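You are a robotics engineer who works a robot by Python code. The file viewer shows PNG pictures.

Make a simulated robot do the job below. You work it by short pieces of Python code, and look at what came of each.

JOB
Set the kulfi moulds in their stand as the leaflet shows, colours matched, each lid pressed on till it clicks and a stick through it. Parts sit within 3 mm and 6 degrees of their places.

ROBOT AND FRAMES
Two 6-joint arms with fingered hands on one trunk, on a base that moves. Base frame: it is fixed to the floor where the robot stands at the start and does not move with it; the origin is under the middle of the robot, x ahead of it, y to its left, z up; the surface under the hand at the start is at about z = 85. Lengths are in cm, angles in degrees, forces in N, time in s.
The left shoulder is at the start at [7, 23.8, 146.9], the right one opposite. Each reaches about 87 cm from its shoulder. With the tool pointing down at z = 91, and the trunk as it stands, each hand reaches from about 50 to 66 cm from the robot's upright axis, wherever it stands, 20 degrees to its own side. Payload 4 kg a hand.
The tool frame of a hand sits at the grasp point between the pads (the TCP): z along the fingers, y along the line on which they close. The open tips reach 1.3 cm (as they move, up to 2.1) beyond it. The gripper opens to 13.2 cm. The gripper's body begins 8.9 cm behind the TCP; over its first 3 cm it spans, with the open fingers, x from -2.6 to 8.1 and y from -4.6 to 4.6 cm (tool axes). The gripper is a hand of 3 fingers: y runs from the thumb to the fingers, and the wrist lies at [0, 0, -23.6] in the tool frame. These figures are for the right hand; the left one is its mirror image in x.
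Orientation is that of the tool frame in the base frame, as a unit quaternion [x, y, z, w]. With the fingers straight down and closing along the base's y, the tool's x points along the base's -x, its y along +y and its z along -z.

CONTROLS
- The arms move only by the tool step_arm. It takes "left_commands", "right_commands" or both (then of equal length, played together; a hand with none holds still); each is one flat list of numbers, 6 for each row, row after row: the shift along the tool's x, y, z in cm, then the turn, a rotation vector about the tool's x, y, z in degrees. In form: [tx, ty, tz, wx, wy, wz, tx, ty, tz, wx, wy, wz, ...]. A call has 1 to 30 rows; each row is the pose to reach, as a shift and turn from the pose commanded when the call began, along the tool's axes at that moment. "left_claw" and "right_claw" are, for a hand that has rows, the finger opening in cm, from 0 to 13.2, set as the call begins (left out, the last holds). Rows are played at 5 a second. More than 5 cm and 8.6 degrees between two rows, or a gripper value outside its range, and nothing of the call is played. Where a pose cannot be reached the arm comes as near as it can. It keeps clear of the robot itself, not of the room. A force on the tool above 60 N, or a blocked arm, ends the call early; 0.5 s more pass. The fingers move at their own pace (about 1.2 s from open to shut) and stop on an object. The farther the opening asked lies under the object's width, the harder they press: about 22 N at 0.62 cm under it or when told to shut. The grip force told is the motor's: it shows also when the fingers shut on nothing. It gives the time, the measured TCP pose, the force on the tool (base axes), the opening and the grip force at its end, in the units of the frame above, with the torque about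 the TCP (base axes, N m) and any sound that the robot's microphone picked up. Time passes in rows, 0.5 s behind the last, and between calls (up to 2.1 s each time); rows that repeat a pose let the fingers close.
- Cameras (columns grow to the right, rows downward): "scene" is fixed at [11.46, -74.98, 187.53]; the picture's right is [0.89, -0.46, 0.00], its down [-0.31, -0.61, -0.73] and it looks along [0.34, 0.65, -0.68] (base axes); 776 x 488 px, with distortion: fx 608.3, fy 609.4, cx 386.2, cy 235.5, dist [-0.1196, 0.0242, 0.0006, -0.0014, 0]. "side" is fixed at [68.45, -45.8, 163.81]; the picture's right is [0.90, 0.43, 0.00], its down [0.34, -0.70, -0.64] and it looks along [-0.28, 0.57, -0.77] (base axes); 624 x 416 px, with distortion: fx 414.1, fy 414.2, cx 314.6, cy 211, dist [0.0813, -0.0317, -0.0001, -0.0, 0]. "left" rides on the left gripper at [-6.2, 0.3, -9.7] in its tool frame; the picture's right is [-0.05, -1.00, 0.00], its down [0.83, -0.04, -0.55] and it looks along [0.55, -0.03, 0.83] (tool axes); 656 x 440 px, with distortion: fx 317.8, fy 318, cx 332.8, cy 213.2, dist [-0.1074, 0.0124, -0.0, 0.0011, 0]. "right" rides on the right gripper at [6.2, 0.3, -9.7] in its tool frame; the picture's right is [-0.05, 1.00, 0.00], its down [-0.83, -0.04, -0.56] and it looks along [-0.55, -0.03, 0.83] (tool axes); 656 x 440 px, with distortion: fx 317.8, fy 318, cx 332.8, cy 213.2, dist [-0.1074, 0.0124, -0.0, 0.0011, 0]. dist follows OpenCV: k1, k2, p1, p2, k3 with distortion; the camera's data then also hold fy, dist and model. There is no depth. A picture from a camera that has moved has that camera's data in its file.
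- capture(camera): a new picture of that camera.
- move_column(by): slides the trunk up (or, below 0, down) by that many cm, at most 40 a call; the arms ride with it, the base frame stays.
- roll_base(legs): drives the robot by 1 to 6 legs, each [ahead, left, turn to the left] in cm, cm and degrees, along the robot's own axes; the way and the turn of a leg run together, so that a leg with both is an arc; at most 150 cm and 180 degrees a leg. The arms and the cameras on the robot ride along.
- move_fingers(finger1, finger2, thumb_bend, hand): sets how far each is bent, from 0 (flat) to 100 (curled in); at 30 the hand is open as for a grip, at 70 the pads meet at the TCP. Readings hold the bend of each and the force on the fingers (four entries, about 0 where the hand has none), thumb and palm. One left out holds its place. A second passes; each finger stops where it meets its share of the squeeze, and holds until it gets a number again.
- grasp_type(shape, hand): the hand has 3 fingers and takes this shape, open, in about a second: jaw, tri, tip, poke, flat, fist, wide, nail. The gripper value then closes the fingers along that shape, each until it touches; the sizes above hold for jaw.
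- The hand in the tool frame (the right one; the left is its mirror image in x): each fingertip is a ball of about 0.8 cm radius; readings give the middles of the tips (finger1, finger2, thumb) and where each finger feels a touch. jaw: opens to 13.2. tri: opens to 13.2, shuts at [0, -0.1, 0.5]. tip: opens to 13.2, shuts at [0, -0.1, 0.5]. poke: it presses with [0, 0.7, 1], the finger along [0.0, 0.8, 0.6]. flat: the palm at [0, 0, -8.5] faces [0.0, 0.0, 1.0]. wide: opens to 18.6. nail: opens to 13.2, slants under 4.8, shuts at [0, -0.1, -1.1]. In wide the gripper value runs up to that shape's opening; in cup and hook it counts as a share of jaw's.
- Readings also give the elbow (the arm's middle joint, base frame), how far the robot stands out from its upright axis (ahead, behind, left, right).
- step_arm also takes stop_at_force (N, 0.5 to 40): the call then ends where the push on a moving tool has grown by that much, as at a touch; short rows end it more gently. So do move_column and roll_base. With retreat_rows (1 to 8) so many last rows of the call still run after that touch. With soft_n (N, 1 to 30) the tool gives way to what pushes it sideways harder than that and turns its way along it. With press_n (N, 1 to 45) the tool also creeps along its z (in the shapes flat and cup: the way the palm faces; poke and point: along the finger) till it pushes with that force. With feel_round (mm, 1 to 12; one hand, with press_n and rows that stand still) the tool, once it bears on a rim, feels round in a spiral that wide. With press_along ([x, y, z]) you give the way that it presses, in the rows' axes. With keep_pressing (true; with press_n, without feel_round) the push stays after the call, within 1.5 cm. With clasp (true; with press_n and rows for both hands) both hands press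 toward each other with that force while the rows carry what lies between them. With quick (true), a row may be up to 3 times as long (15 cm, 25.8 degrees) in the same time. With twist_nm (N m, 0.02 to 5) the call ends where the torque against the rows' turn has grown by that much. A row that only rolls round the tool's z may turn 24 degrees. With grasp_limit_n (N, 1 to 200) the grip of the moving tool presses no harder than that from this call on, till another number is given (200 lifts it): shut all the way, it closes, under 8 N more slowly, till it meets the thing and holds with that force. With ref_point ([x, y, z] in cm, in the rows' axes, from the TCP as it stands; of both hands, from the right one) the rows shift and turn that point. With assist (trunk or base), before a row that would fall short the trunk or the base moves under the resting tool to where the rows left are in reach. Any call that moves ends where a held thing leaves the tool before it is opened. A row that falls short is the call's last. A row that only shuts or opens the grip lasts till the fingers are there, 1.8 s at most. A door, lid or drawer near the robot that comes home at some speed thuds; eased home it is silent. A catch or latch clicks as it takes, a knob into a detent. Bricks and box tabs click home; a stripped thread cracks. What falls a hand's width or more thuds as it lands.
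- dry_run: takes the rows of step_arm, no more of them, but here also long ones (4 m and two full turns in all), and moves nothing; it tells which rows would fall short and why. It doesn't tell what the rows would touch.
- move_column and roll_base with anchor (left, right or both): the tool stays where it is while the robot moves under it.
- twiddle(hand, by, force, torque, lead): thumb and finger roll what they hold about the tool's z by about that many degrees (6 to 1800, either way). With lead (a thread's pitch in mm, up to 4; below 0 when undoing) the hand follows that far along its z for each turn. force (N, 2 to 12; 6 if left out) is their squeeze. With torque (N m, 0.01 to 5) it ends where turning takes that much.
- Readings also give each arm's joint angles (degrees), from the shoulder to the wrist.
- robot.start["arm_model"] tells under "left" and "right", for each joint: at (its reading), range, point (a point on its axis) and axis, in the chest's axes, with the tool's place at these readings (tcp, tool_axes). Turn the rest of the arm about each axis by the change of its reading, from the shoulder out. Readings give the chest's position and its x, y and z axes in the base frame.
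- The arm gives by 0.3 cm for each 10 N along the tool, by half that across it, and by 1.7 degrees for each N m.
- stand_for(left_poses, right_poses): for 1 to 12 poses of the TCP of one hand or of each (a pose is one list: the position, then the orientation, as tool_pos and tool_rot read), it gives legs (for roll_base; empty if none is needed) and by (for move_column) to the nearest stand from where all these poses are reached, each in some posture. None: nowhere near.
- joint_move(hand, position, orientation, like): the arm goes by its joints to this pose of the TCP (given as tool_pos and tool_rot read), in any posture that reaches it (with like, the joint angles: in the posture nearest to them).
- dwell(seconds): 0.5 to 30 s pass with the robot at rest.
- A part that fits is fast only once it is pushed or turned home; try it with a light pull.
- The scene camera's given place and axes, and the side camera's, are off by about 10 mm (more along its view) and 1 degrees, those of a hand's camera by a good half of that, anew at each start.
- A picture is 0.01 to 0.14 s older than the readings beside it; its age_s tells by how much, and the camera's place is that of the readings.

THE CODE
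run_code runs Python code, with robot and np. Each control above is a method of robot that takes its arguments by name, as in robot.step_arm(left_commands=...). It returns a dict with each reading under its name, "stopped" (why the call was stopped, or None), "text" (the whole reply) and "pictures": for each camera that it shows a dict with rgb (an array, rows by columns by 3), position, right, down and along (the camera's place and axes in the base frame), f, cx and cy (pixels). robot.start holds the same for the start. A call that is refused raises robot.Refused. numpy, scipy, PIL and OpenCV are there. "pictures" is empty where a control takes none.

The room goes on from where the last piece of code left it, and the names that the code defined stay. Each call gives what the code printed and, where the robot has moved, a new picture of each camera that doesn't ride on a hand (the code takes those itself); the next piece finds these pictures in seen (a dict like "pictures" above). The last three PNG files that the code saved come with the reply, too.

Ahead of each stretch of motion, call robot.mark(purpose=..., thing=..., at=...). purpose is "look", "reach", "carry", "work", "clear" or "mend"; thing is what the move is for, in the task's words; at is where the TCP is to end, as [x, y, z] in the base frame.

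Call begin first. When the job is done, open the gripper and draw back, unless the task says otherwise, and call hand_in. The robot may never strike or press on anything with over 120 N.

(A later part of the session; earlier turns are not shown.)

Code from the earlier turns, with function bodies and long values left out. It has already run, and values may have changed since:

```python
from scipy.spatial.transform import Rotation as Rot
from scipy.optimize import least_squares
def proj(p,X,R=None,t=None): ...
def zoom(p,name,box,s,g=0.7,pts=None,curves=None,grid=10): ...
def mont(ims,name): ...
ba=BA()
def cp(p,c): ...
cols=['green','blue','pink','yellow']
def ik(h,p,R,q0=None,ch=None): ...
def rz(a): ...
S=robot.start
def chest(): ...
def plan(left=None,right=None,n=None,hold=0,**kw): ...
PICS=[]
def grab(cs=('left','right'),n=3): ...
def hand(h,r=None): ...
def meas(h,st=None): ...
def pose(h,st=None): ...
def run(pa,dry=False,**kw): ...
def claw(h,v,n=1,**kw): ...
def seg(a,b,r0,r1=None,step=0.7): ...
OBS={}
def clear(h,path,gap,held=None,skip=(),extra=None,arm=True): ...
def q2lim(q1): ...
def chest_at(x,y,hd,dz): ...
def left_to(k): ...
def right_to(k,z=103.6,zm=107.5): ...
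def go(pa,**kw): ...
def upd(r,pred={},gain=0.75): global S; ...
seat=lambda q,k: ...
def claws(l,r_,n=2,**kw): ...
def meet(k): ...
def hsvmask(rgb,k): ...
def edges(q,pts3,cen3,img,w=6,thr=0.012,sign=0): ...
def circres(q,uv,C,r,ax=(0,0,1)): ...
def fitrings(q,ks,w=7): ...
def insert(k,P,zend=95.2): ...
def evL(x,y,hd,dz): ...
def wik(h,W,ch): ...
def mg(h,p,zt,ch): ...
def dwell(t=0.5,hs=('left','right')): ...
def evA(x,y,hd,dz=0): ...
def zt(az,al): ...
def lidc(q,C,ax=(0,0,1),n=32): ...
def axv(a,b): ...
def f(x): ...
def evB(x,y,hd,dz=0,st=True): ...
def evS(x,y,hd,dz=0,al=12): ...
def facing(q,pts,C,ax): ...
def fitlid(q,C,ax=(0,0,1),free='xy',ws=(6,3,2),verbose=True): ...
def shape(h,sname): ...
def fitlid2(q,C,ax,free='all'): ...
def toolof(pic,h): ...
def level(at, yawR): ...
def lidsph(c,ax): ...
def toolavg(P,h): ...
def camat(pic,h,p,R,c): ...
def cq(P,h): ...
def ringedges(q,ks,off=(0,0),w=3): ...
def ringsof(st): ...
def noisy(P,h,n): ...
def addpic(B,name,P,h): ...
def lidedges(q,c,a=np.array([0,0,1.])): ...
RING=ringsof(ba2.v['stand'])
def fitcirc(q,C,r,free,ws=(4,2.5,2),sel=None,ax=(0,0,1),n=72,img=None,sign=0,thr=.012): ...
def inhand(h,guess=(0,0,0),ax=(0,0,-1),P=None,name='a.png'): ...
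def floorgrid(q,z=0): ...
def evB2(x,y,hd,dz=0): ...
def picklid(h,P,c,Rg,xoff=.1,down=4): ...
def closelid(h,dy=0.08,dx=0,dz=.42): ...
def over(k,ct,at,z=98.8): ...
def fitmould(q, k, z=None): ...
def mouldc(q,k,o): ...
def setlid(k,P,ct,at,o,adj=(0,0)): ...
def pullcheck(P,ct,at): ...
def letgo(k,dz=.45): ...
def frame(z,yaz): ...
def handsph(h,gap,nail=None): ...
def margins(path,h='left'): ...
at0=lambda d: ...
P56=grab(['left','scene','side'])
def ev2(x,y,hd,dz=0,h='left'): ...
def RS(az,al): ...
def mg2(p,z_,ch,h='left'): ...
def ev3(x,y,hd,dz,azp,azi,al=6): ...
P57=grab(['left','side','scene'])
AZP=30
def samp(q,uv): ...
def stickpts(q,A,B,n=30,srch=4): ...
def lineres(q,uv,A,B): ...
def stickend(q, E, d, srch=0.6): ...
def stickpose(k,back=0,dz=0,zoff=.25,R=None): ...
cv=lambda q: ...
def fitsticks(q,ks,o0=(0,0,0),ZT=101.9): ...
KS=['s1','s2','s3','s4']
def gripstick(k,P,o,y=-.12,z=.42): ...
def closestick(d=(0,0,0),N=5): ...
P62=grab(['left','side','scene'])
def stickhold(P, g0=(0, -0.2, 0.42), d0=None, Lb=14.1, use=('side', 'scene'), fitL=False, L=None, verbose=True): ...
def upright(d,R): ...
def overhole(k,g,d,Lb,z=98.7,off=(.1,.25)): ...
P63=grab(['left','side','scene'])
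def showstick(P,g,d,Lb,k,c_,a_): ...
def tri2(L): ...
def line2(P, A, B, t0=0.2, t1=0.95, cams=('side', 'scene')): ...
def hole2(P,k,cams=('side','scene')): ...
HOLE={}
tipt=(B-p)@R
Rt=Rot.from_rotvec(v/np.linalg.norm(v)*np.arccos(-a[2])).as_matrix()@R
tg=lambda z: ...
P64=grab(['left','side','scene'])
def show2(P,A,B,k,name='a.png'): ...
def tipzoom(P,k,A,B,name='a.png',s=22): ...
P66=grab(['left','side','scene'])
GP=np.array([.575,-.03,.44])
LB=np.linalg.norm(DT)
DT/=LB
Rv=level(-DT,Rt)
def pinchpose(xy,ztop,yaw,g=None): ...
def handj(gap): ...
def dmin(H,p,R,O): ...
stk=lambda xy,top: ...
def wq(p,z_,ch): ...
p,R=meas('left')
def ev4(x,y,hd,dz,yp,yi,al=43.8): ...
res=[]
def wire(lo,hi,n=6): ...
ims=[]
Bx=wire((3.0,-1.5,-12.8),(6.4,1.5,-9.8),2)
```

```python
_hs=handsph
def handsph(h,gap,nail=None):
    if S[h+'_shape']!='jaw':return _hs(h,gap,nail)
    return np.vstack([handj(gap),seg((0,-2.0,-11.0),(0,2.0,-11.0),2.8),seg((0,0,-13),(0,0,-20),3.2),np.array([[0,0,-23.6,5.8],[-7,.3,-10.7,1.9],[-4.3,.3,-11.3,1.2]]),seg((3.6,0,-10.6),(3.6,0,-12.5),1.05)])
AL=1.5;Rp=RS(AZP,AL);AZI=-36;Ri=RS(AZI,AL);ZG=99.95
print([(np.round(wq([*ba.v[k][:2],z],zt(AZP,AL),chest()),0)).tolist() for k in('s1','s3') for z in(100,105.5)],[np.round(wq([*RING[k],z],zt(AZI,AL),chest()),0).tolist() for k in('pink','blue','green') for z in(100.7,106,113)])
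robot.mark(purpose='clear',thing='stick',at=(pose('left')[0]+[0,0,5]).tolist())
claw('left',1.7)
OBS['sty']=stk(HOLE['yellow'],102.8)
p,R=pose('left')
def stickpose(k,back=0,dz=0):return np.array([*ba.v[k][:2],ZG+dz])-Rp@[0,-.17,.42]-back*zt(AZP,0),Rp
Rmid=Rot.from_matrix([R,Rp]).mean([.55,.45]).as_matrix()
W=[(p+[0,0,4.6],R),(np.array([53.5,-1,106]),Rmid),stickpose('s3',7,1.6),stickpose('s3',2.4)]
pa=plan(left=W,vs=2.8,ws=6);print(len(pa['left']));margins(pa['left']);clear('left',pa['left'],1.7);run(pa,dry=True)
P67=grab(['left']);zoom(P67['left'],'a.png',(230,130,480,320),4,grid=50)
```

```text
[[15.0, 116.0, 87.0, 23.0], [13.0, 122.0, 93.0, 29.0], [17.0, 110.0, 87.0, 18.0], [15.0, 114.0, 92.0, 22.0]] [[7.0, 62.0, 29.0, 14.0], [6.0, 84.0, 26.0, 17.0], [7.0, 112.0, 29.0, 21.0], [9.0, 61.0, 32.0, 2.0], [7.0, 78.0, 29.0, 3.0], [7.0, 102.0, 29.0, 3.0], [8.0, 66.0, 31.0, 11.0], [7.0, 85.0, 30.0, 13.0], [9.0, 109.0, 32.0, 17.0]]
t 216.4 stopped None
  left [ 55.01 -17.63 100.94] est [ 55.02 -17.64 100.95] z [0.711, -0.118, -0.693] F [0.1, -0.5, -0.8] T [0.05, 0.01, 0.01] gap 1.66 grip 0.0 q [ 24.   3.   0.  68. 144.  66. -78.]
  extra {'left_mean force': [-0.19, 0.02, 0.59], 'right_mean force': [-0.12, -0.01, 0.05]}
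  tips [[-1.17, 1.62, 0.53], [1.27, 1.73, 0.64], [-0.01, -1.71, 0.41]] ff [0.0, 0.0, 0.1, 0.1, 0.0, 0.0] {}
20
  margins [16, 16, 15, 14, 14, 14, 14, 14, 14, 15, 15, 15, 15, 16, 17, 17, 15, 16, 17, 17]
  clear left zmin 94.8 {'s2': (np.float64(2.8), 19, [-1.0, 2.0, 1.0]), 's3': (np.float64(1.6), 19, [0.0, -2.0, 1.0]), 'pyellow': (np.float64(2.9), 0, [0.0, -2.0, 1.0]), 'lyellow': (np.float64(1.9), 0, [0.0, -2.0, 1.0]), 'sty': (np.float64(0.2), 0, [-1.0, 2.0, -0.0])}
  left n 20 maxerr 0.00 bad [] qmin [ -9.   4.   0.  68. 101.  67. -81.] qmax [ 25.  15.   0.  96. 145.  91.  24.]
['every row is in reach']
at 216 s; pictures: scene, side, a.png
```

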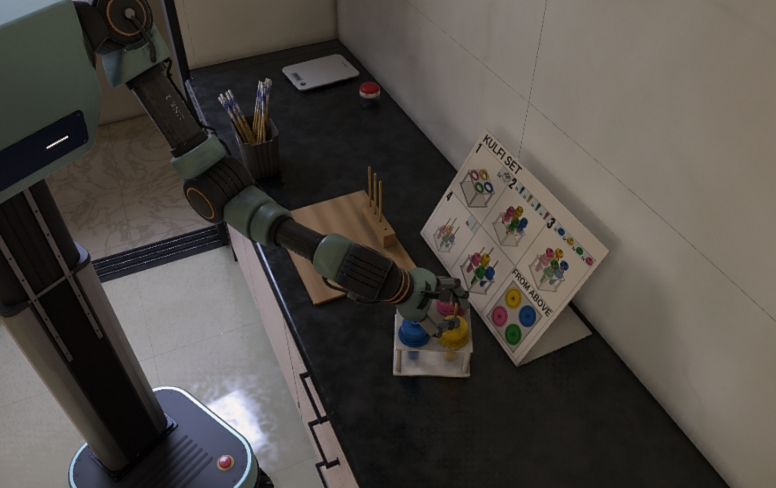

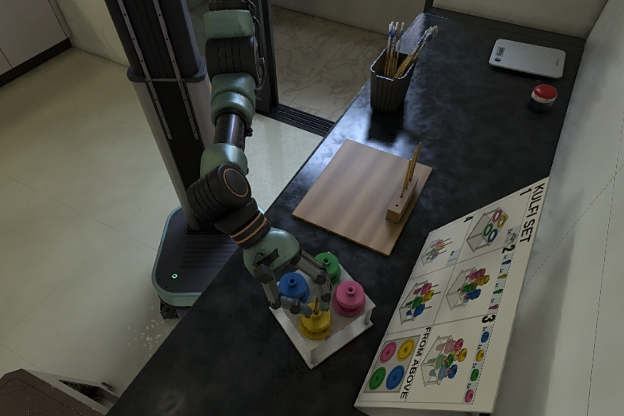

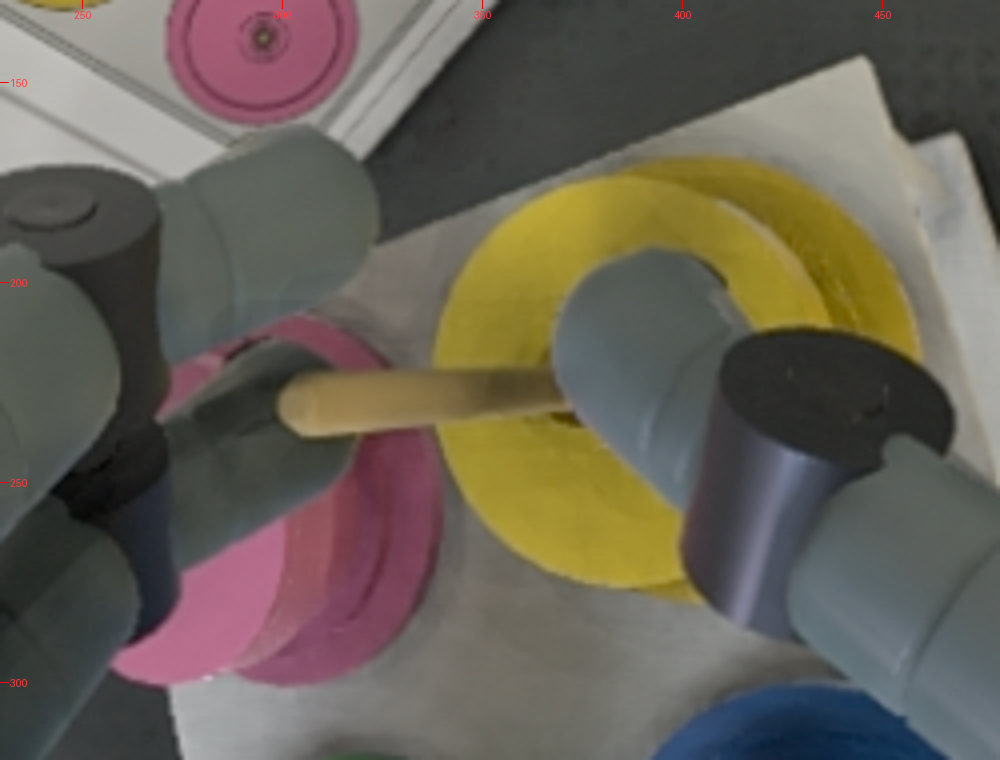

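```python
robot.mark(purpose='reach',thing='stick',at=stickpose('s3')[0].tolist())
r=go(pa,grasp_limit_n=3)
def lookstick(k,ks,o0=(0,0,-.1),cams=('left',)):
    P=grab(list(cams));q=cq(P,'left');o=fitsticks(q,ks,o0);p,R=toolavg(P,'left')
    c=np.array([*ba.v[k][:2],ZG])+o;ct=(c-p)@R;print('  stick in tool',ct,'up',([0,0,1]@R).round(3).tolist())
    zoom(q,'a.png',(170,60,450,400),3,curves=[proj(q,np.array([[*ba.v[j][:2],z] for z in np.linspace(89.95,101.9,13)])+o) for j in KS],grid=20)
    return P,o,ct
P68,o68,c68=lookstick('s3',KS[:3],cams=('left','side','scene'))
```

```text
t 221.5 stopped None
  left [56.96 19.61 99.9 ] est [56.92 19.63 99.92] z [0.864, 0.504, -0.026] F [0.1, -0.4, 0.7] T [0.01, -0.01, -0.02] gap 1.69 grip 0.0 q [ -7.  15.   0.  73. 107.  89.  24.]
  sticks off [-0.01 -0.04 -0.26] {'s1': 10, 's2': 8, 's3': 37} med 0.06
  stick in tool [ 0.13 -0.    2.73] up [-1.0, -0.003, -0.026]
at 222 s; pictures: scene, side, a.png
```

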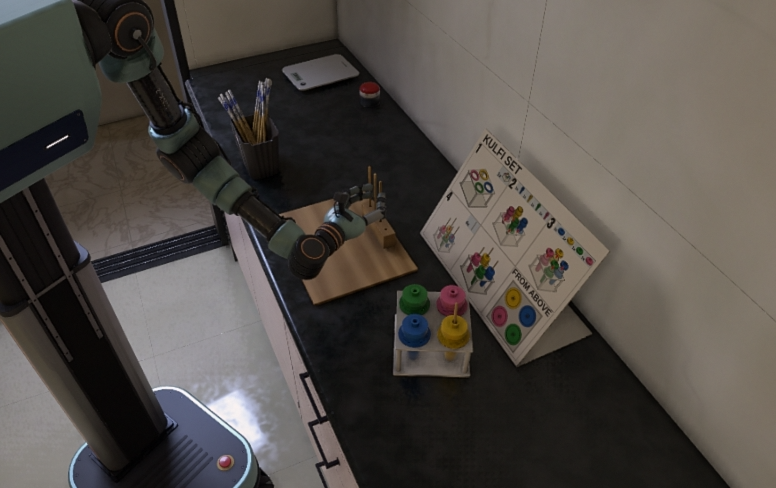

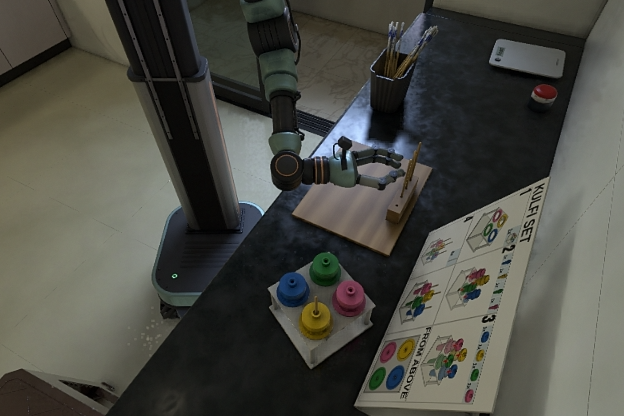

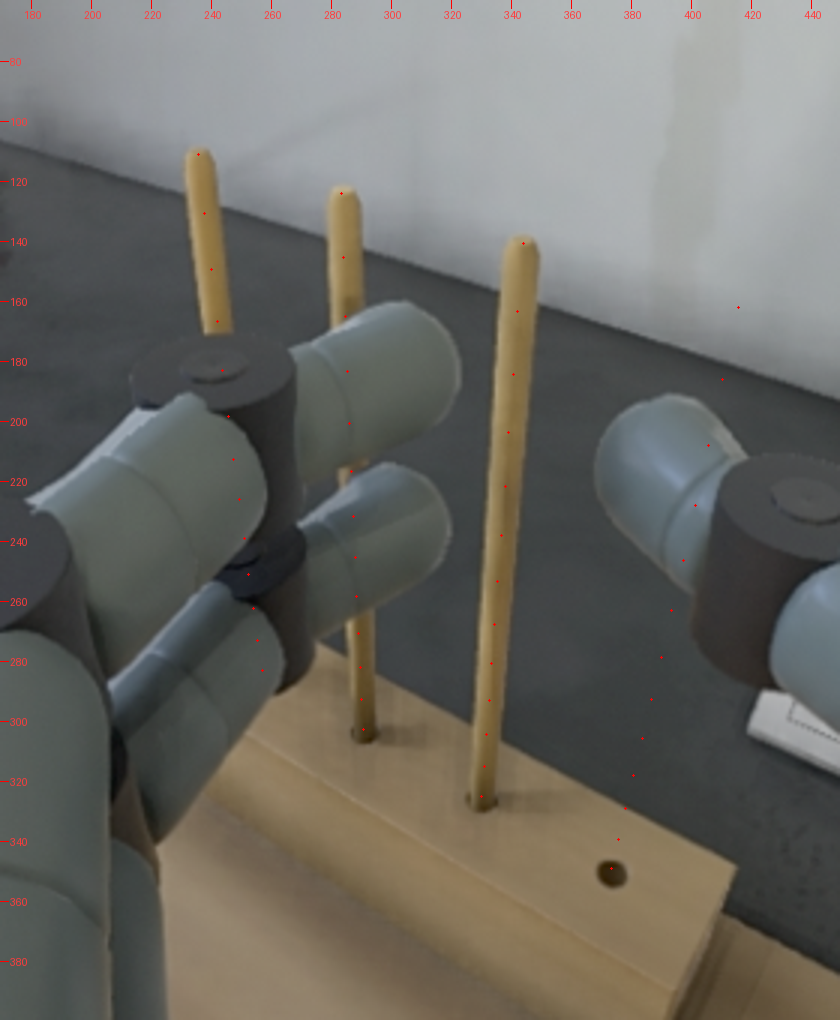

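```python
def advance(ct,y=-.17,z=.44,x=0):
    p,R=pose('left');dl=np.array([ct[0]-x,ct[1]-y,ct[2]-z])
    return go(plan(left=[(p+R@dl,R)],vs=.9,ramp=1),stop_at_force=2.5)
r=advance(c68,x=.1)
P69,o69,c69=lookstick('s3',KS[:3])
```

```text
t 222.9 stopped None
  left [58.9  20.92 99.79] est [58.88 20.92 99.8 ] z [0.864, 0.502, -0.025] F [-0.2, 0.0, 0.5] T [0.03, 0.01, -0.01] gap 1.69 grip 0.0 q [ -7.  18.   0.  72. 110.  88.  25.]
  sticks off [ 0.04 -0.06 -0.25] {'s1': 7, 's2': 13, 's3': 37} med 0.08
  stick in tool [ 0.1  -0.27  0.45] up [-1.0, -0.002, -0.025]
at 223 s; pictures: scene, side, a.png
```

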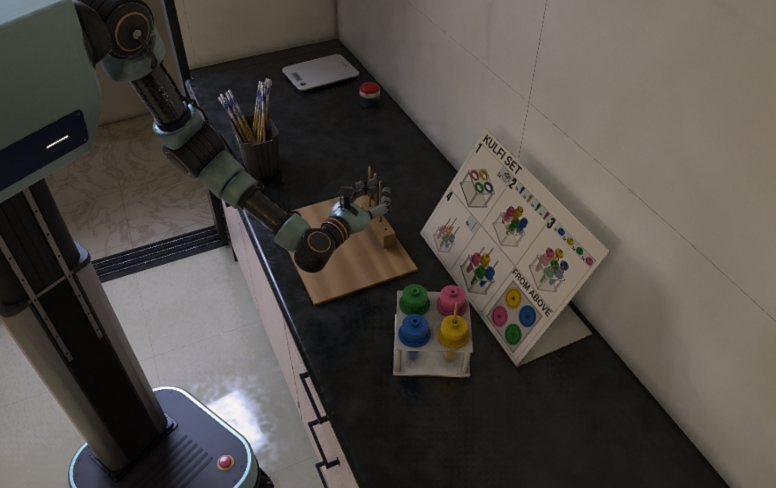

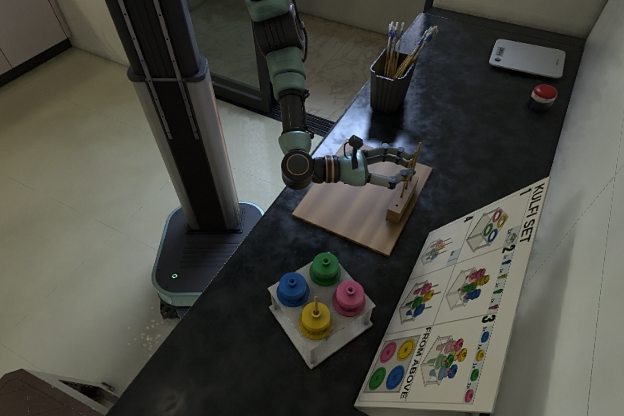

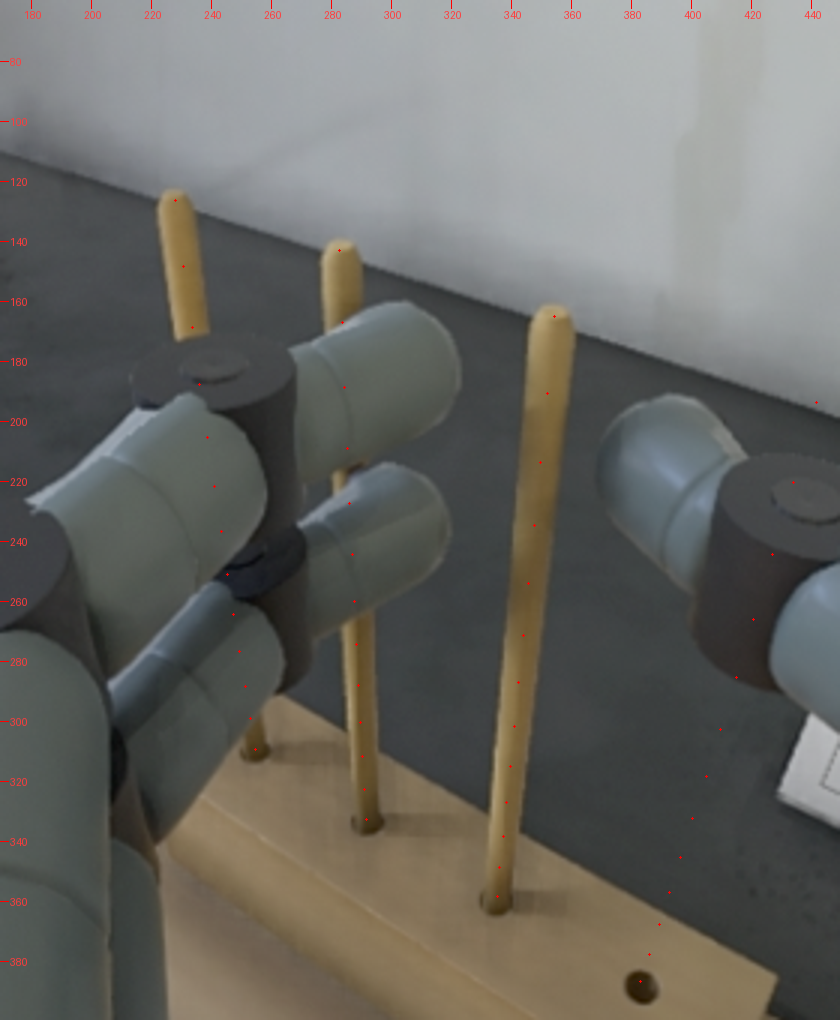

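```python
r=closestick((0,-.1,0),N=3)
P70,o70,c70=lookstick('s3',KS[:2])
```

```text
t 224.9 stopped None
  left [58.92 20.78 99.71] est [58.92 20.79 99.73] z [0.864, 0.502, -0.027] F [0.1, -1.0, -0.4] T [0.0, 0.01, 0.0] gap 0.12 grip 3.5 q [ -7.  17.   0.  72. 110.  88.  25.]
  extra {'left_mean force': [-0.03, 0.32, -0.2], 'right_mean force': [-0.25, 0.24, -0.17]}
  tips [[-1.17, 0.78, 0.49], [1.23, 0.76, 0.51], [0.04, -1.02, 0.41]] ff [1.9, 1.7, 0.0, 0.1, 3.7, 0.1] {'left_touch': [[-1.09, 0.14, 0.53], [1.28, 0.21, 0.53], [-0.08, -0.37, 0.5]]}
  sticks off [-0.09 -0.15 -0.22] {'s1': 12, 's2': 12} med 0.05
  stick in tool [ 0.05 -0.2   0.28] up [-1.0, -0.002, -0.027]
at 225 s; pictures: scene, side, a.png
```

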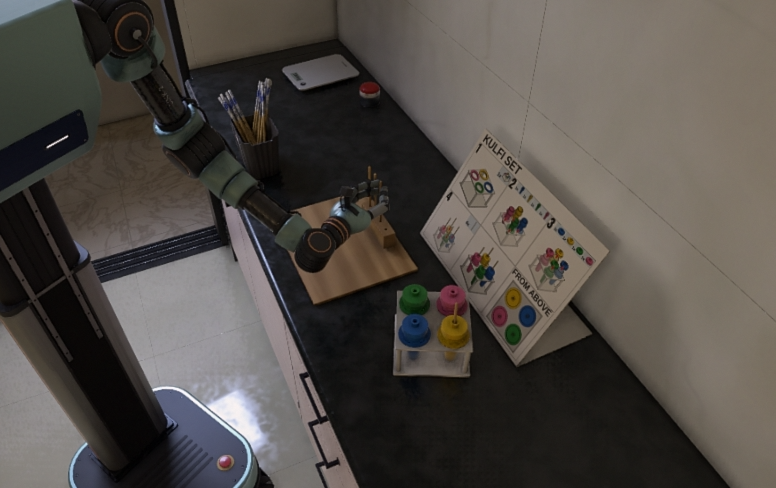

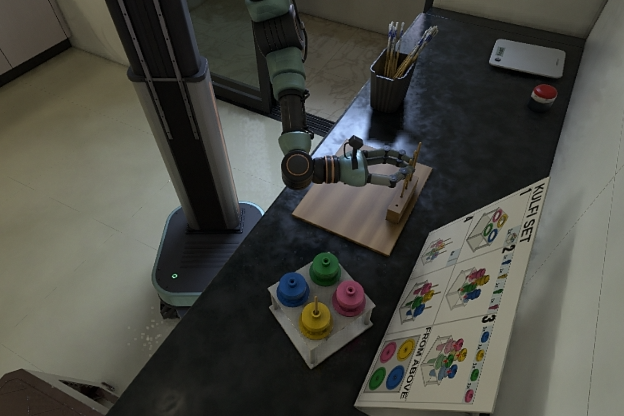

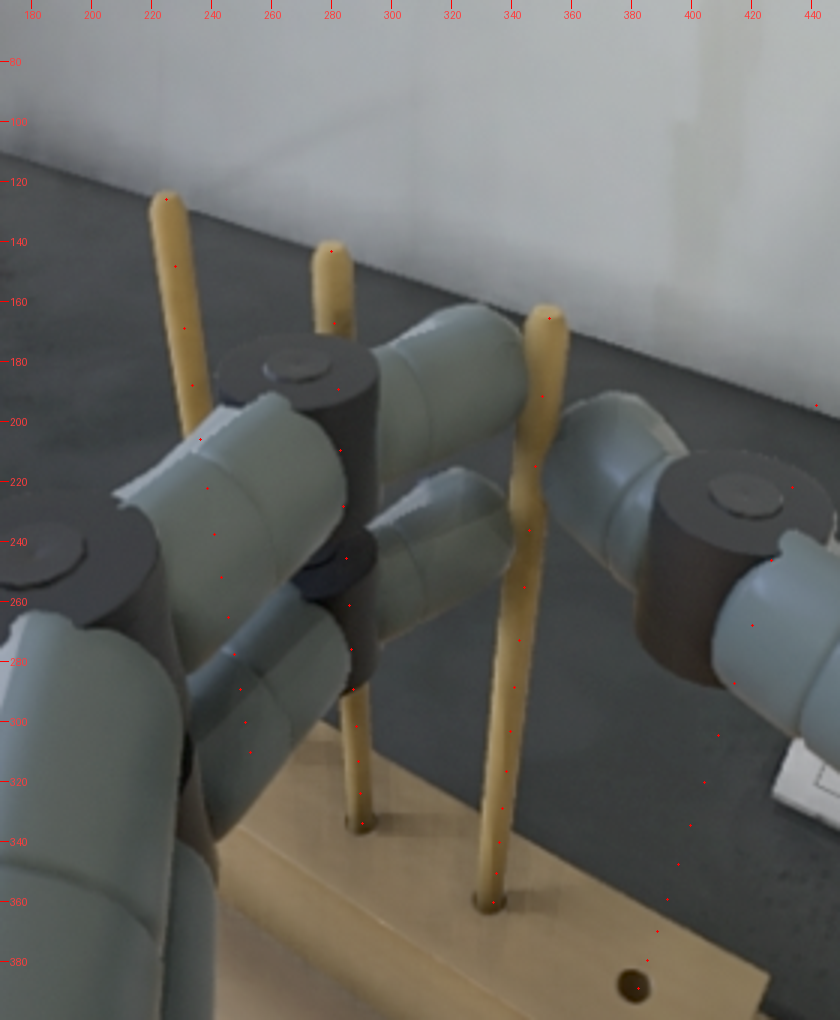

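```python
p,R=pose('left')
robot.mark(purpose='carry',thing='stick',at=[*HOLE['pink'][:2],112.8])
r=go(plan(left=[(p+[0,0,5.3],R)],vs=.9,ramp=1),stop_at_force=3);hand('left')
P71=grab(['left','side','scene'])
def stickh(P,g=(0,-.17,.45),d=None,Lb=14.05):
    # in-hand stick from the hand camera only: line + both ends, length 16
    q=cq(P,'left');p,R=toolavg(P,'left');g=np.array(g,float);d=np.array(d if d is not None else Rp.T@[0,0,-1.]);W=lambda g,d,t:p+R@(g+d*t);z0=g[2]
    def un(x):
        dd=np.array([1,x[1],x[2]]);return np.array([0,x[0],z0]),dd/np.linalg.norm(dd),x[3]
    for it in range(3):
        U=stickpts(q,W(g,d,2.8),W(g,d,Lb-.9),40,srch=(8,3,2)[it]);U2=stickpts(q,W(g,d,-1.5),W(g,d,-1.1),4,srch=4);U=np.vstack([U,U2]);U=U[(abs(U[:,3]-1)<.13)&(U[:,2]>.4)]
        s=least_squares(lambda x:lineres(q,U[:,:2],*[W(*un([x[0],x[1],d[2]/d[0],0])[:2],t) for t in(0,14)]),[g[1],d[1]/d[0]],loss='cauchy',f_scale=.25)
        g,d,_=un([*s.x,d[2]/d[0],0])
    e,t,gr=stickend(q,W(g,d,Lb+.2),R@d,srch=1.5);e2,t2,gr2=stickend(q,W(g,d,Lb-16),-R@d,srch=.5)
    print('  stick g',g,'d',d.round(3).tolist(),'n',len(U),'med %.2f'%np.median(abs(s.fun)),'tip px',e.round(1),'t %.2f (%.1f)'%(Lb+.2+t,gr),'top px',e2.round(1),'t %.2f'%(16-Lb+t2))
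    return g,d
g,d=stickh(P71)
def show3(P,g,d,Lb=14.05,name='a.png'):
    q=cq(P,'left');p,R=toolavg(P,'left');ln=np.array([p+R@(g+d*t) for t in Lb-np.arange(0,16.1,1.)]);ims=[zoom(q,None,(270,140,400,440),3.2,curves=[proj(q,ln)],grid=20)]
    for c in('side','scene'):
        qq=cp(P[c],c);u,v=proj(qq,ln[7:8])[0].astype(int);ims.append(zoom(qq,None,(u-28,v-45,u+28,v+45),10.5,curves=[proj(qq,ln)]))
    mont([ims],name)
show3(P71,g,d)
```

```text
t 227.5 stopped None
  left [ 58.92  20.78 104.97] est [ 58.92  20.78 104.99] z [0.866, 0.5, -0.024] F [0.6, -0.5, 0.3] T [-0.02, 0.02, 0.02] gap 0.11 grip 2.7 q [-12.  21.   0.  86. 114.  92.  16.]
  tips [[-1.17, 0.78, 0.49], [1.23, 0.76, 0.51], [0.04, -1.02, 0.41]] ff [1.9, 1.6, 0.0, 0.0, 3.7, 0.1] {'left_touch': [[-1.09, 0.1, 0.44], [1.24, 0.16, 0.5], [-0.02, -0.36, 0.52]]}
  stick g [ 0.   -0.18  0.45] d [1.0, 0.013, 0.026] n 40 med 0.07 tip px [327.3 396.4] t 15.01 (3.7) top px [352.8 161.7] t 1.97
at 228 s; pictures: scene, side, a.png
```

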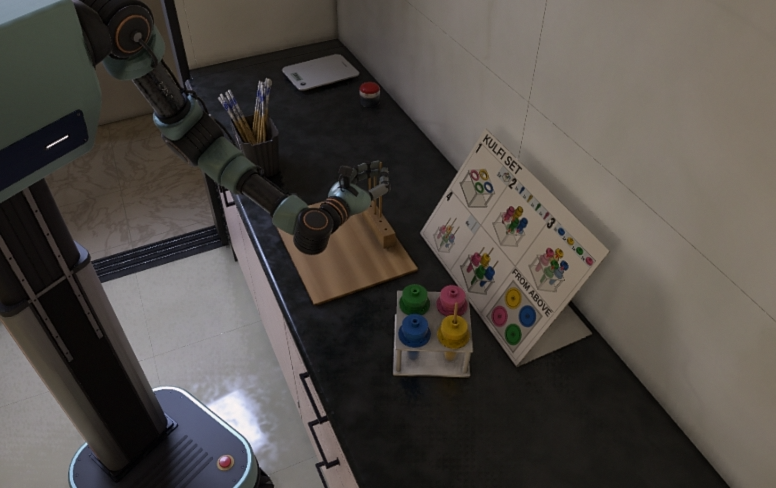

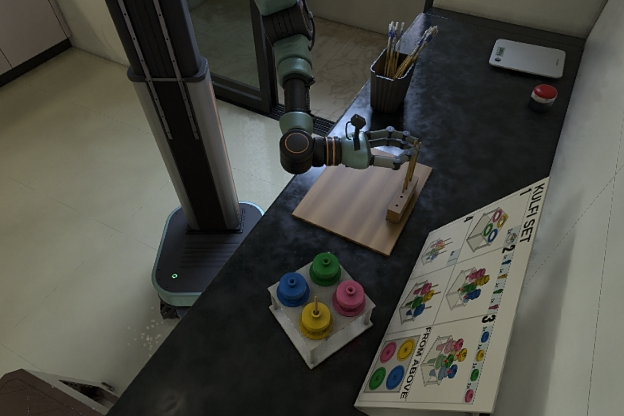

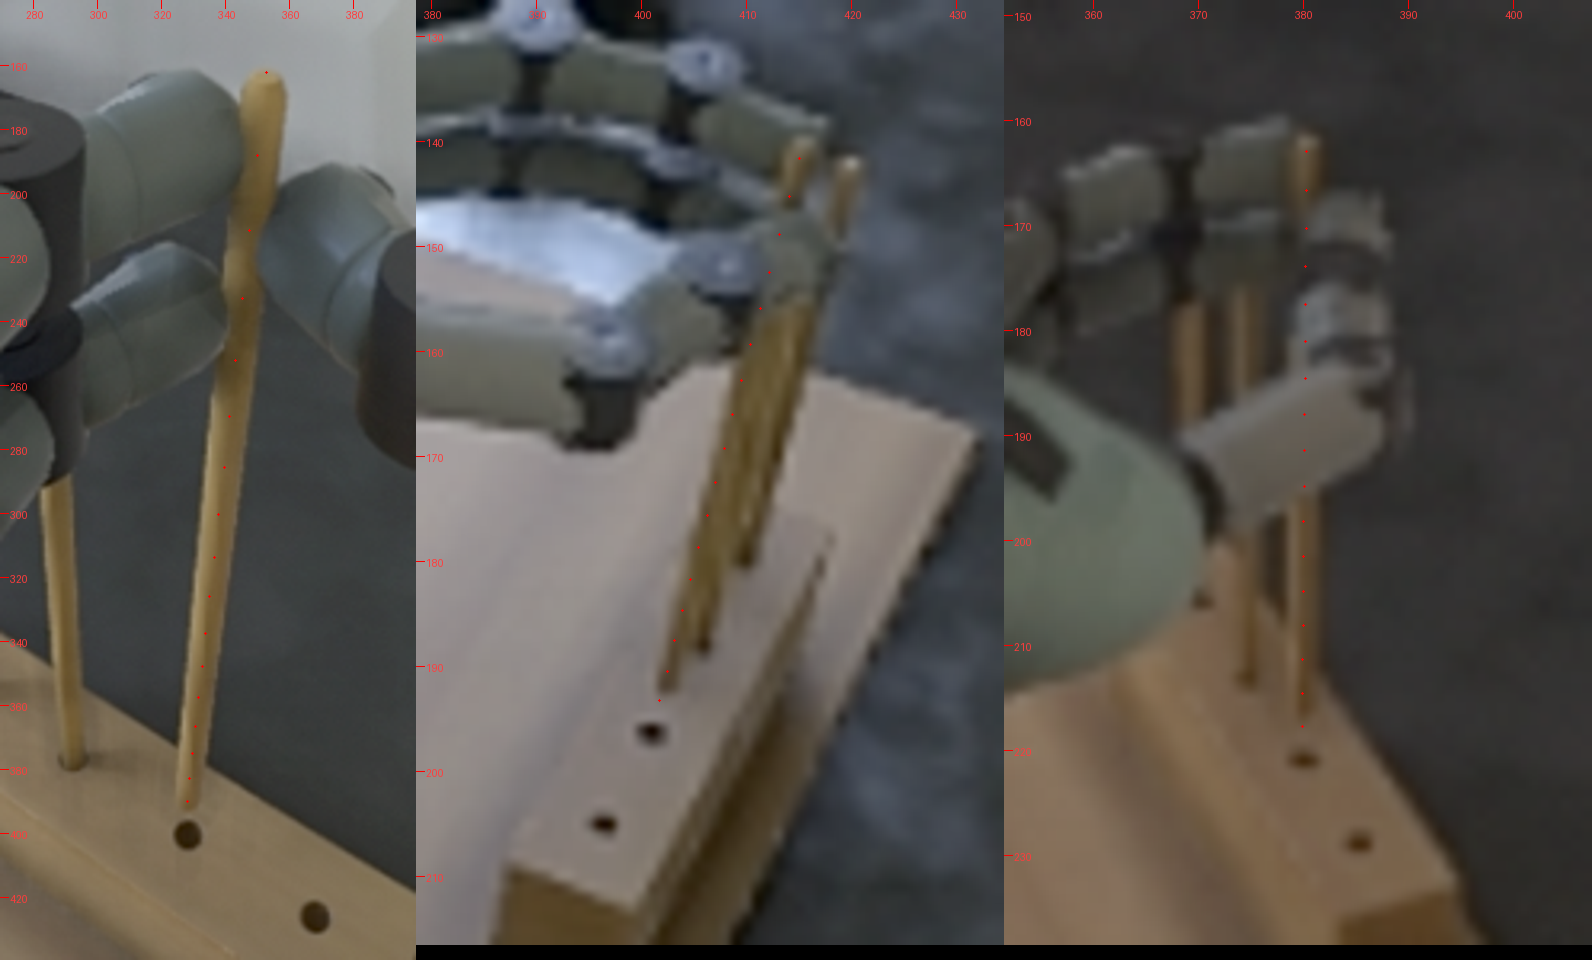

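```python
OBS.pop('s3',None)
def overhole(k,g,d,Lb=14.05,z=98.7):
    Rt=upright(d,Ri);return np.array([*(HOLE[k][:2]+[.03,.05]),z])-Rt@(g+d*Lb),Rt
p,R=pose('left')
W=[(p+[-.4,-4.5,2.4],RS(24,AL)),(np.array([58.3,2.5,113.0]),RS(-8,AL)),overhole('pink',g,d)]
pa=plan(left=W,vs=2.6,ws=5.5);print(len(pa['left']));margins(pa['left']);clear('left',pa['left'],.3,held=seg(g,g+d*14.05,.28))
r=go(pa);hand('left')
P72=grab(['left','side','scene']);g,d=stickh(P72,g,d)
q=cq(P72,'left');c_,a_=fitlid2(q,np.array([*HOLE['pink'][:2],95.35]),np.array([0,0,1.]))
showstick(P72,g,d,14.05,'pink',c_,a_)
```

```text
16
  margins [16, 16, 17, 16, 15, 14, 13, 13, 12, 13, 13, 13, 14, 15, 15, 16]
  clear left zmin 90.8 {'s2': (np.float64(2.2), 0, [1.0, 1.0, 1.0]), 'block': (np.float64(0.4), 0, [14.0, 0.0, 1.0]), 'ppink': (np.float64(2.2), 14, [14.0, 0.0, 1.0]), 'lpink': (np.float64(0.9), 15, [14.0, 0.0, 1.0])}
t 231.7 stopped None
  left [ 58.67 -10.27 112.86] est [ 58.68 -10.29 112.83] z [0.808, -0.589, -0.031] F [0.6, 0.3, 0.7] T [0.02, 0.01, -0.01] gap 0.11 grip 2.9 q [ -5.  22.   0.  95. 113.  30.   0.]
  tips [[-1.17, 0.78, 0.49], [1.23, 0.76, 0.51], [0.04, -1.02, 0.41]] ff [1.9, 1.7, 0.0, 0.0, 3.6, 0.0] {'left_touch': [[-1.1, 0.07, 0.45], [1.17, 0.22, 0.44], [0.02, -0.23, 0.54]]}
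  stick g [ 0.   -0.18  0.45] d [1.0, 0.017, 0.026] n 36 med 0.10 tip px [326.6 395.9] t 14.94 (3.4) top px [352.8 162. ] t 1.96
  lid [ 58.73 -10.54  95.43] [-0.0, -0.0, 1.0] n 85 med 0.13
  tip [ 58.87 -10.55  98.76] hole [ 58.73 -10.55  97.61]
at 232 s; pictures: scene, side, a.png
```

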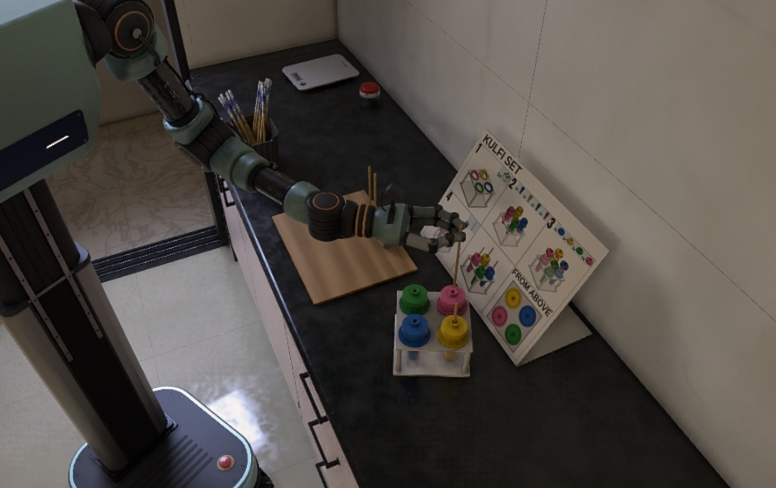

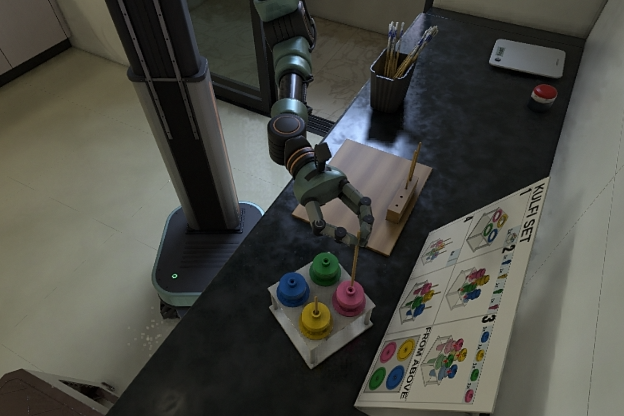

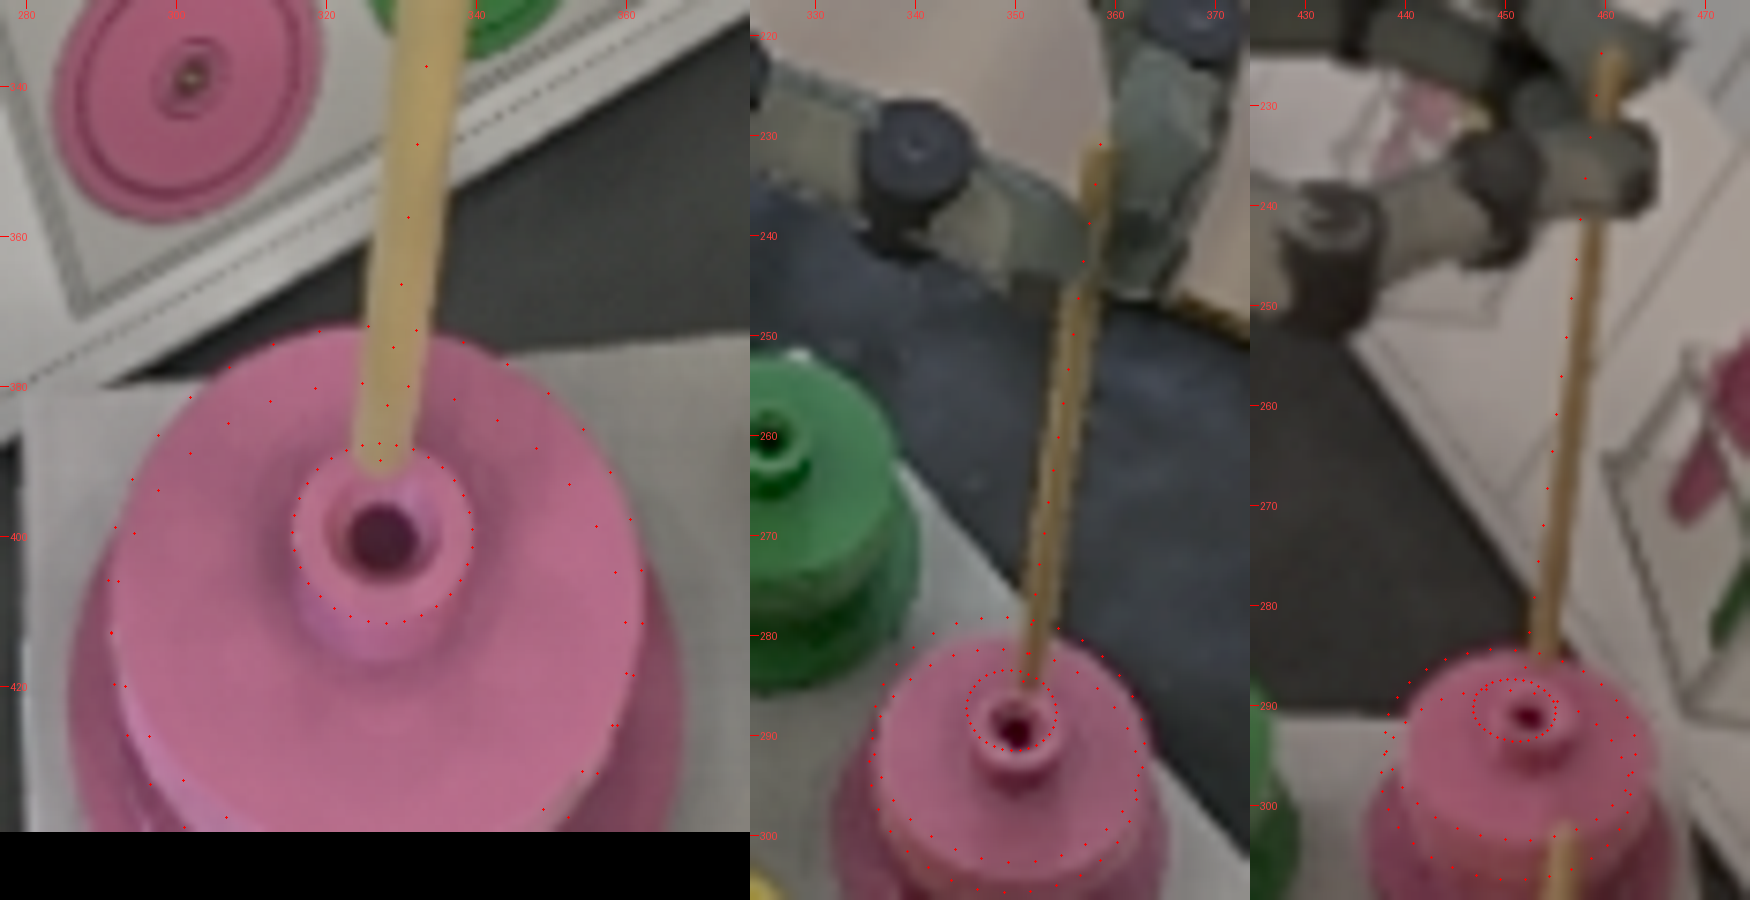

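```python
def feed(dxy,ztip):
    p,R=pose('left');p0=p+[*dxy,0]
    zs=[98.15,97.8,97.45,97.1,96.75,96.3,95.7,95.0,94.3,93.6,92.9,92.2,91.5,90.8,90.1,89.4,88.7,88.1,87.6,87.25,86.95,86.7,86.45,86.2]
    path=[(p+[dxy[0]*.7,dxy[1]*.7,-.25],R)]+[(p0+[0,0,z-ztip],R) for z in zs]
    clear('left',path,.3)
    robot.mark(purpose='work',thing='stick',at=(p0+[0,0,86.7-ztip]).tolist())
    r=go({'left':path},stop_at_force=2.2);hand('left');print('  tip z',round(ztip+meas('left')[0][2]-p[2],2));return r
r=feed((-.16,.01),98.72)
P73=grab(['left','side','scene']);show3(P73,g,d)
```

```text
clear left zmin 95.2 {'ringgreen': (np.float64(2.6), 24, [4.0, 0.0, -11.0]), 'pgreen': (np.float64(1.5), 24, [4.0, 0.0, -11.0]), 'ppink': (np.float64(1.9), 24, [1.0, 1.0, -0.0]), 'lgreen': (np.float64(0.9), 24, [4.0, 0.0, -11.0]), 'lpink': (np.float64(1.0), 24, [1.0, 1.0, 1.0])}
t 233.5 stopped stopped in row 7 (left hand): the force on the tool changed by as much as was asked; the commanded pose now lies on the row's line, as far along as the tool got
  left [ 58.67 -10.24 111.37] est [ 58.67 -10.24 111.37] z [0.809, -0.588, -0.029] F [0.6, 0.1, 0.3] T [-0.05, 0.0, -0.02] gap 0.02 grip 3.1 q [ -5.  21.   0.  92. 108.  28.   5.]
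  extra {'stopped in row 7 (left hand)': "the force on the tool changed by as much as was asked; the commanded pose now lies on the row's line, as far along as the tool got"}
  tips [[-1.14, 0.74, 0.67], [1.23, 0.76, 0.51], [0.04, -1.02, 0.41]] ff [1.5, 1.7, 0.0, 0.1, 3.3, 0.0] {'left_touch': [[-1.23, 0.13, 0.67], [1.09, 0.13, 0.54], [0.04, -0.32, 0.63]]}
  tip z 97.26
at 234 s; pictures: scene, side, a.png
```

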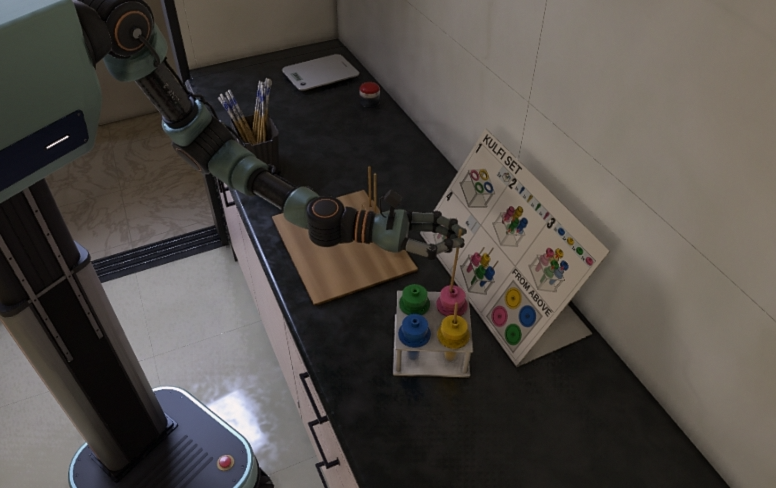

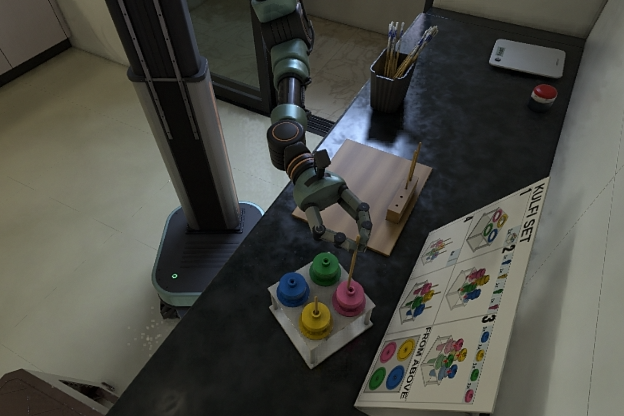

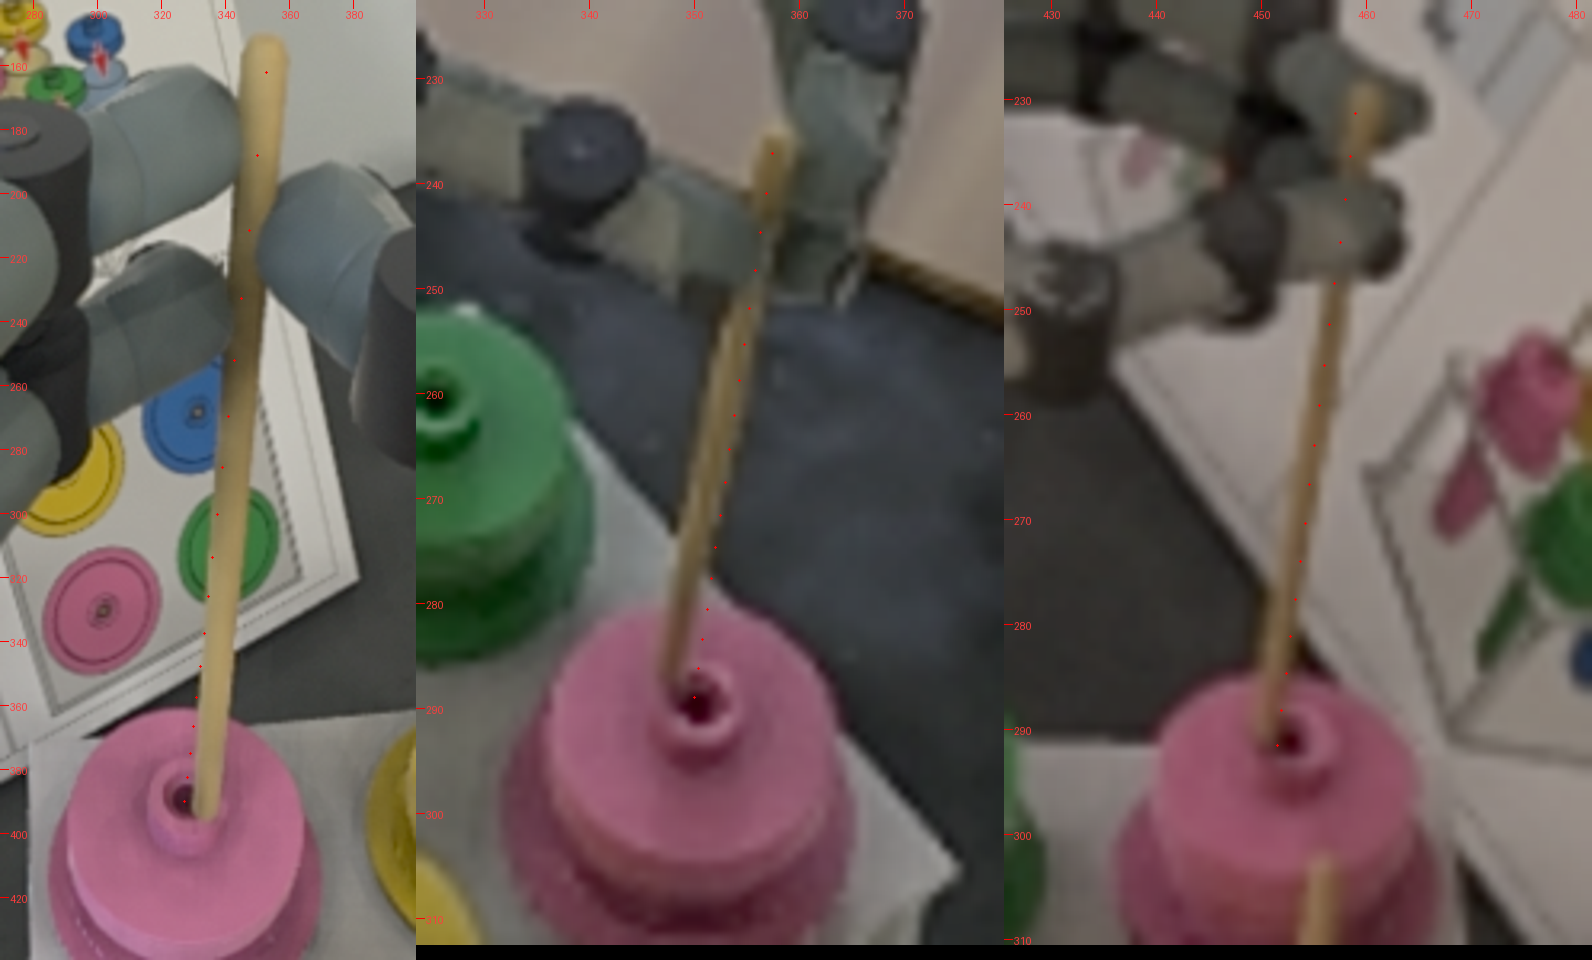

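```python
def sticktip(P,g,d,Lb,vtip):
    # tilt toward the palm from the row of the tip's centre in the hand picture
    q=cq(P,'left');p,R=toolavg(P,'left')
    def dd(x):v=np.array([1,d[1]/d[0],x]);return v/np.linalg.norm(v)
    s=least_squares(lambda x:proj(q,(p+R@(g+dd(x[0])*Lb))[None])[0,1]-vtip,[0.]);return dd(s.x[0])
g,d=stickh(P73,(0,-.18,.55),(1,-.02,0),13.7)
d=sticktip(P73,g,d/np.linalg.norm(d),13.7,393.2);g,d=stickh(P73,g,d,13.7);print(d)
q=cq(P73,'left');c_,a_=fitlid2(q,np.array([*HOLE['pink'][:2],95.35]),np.array([0,0,1.]))
showstick(P73,g,d,13.7,'pink',c_,a_)
p,R=toolavg(P73,'left');B=p+R@(g+d*13.7);A,B,dd=line2(P73,B-16*R@d,B,.3,.85)
```

```text
stick g [ 0.   -0.21  0.55] d [1.0, -0.01, 0.0] n 37 med 0.07 tip px [333.5 395.8] t 14.29 (0.7) top px [352.5 150.3] t 2.31
  stick g [ 0.   -0.21  0.55] d [1.0, -0.01, -0.008] n 39 med 0.07 tip px [333.5 395.8] t 14.05 (0.7) top px [352.5 150.3] t 2.30
[ 1.   -0.01 -0.01]
  lid [ 58.85 -10.67  95.29] [-0.007, -0.017, 1.0] n 98 med 0.16
  tip [ 58.33 -10.7   97.67] hole [ 58.83 -10.71  97.47]
  line2 A [ 59.02 -10.9  113.65] B [ 58.38 -10.72  97.67] dir [-0.04, 0.012, -0.999] {'side': 40, 'scene': 32} med 0.07 ends {'side': [0.76, 0.95], 'scene': [0.3, 1.05]}
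at 234 s; pictures: a.png
```

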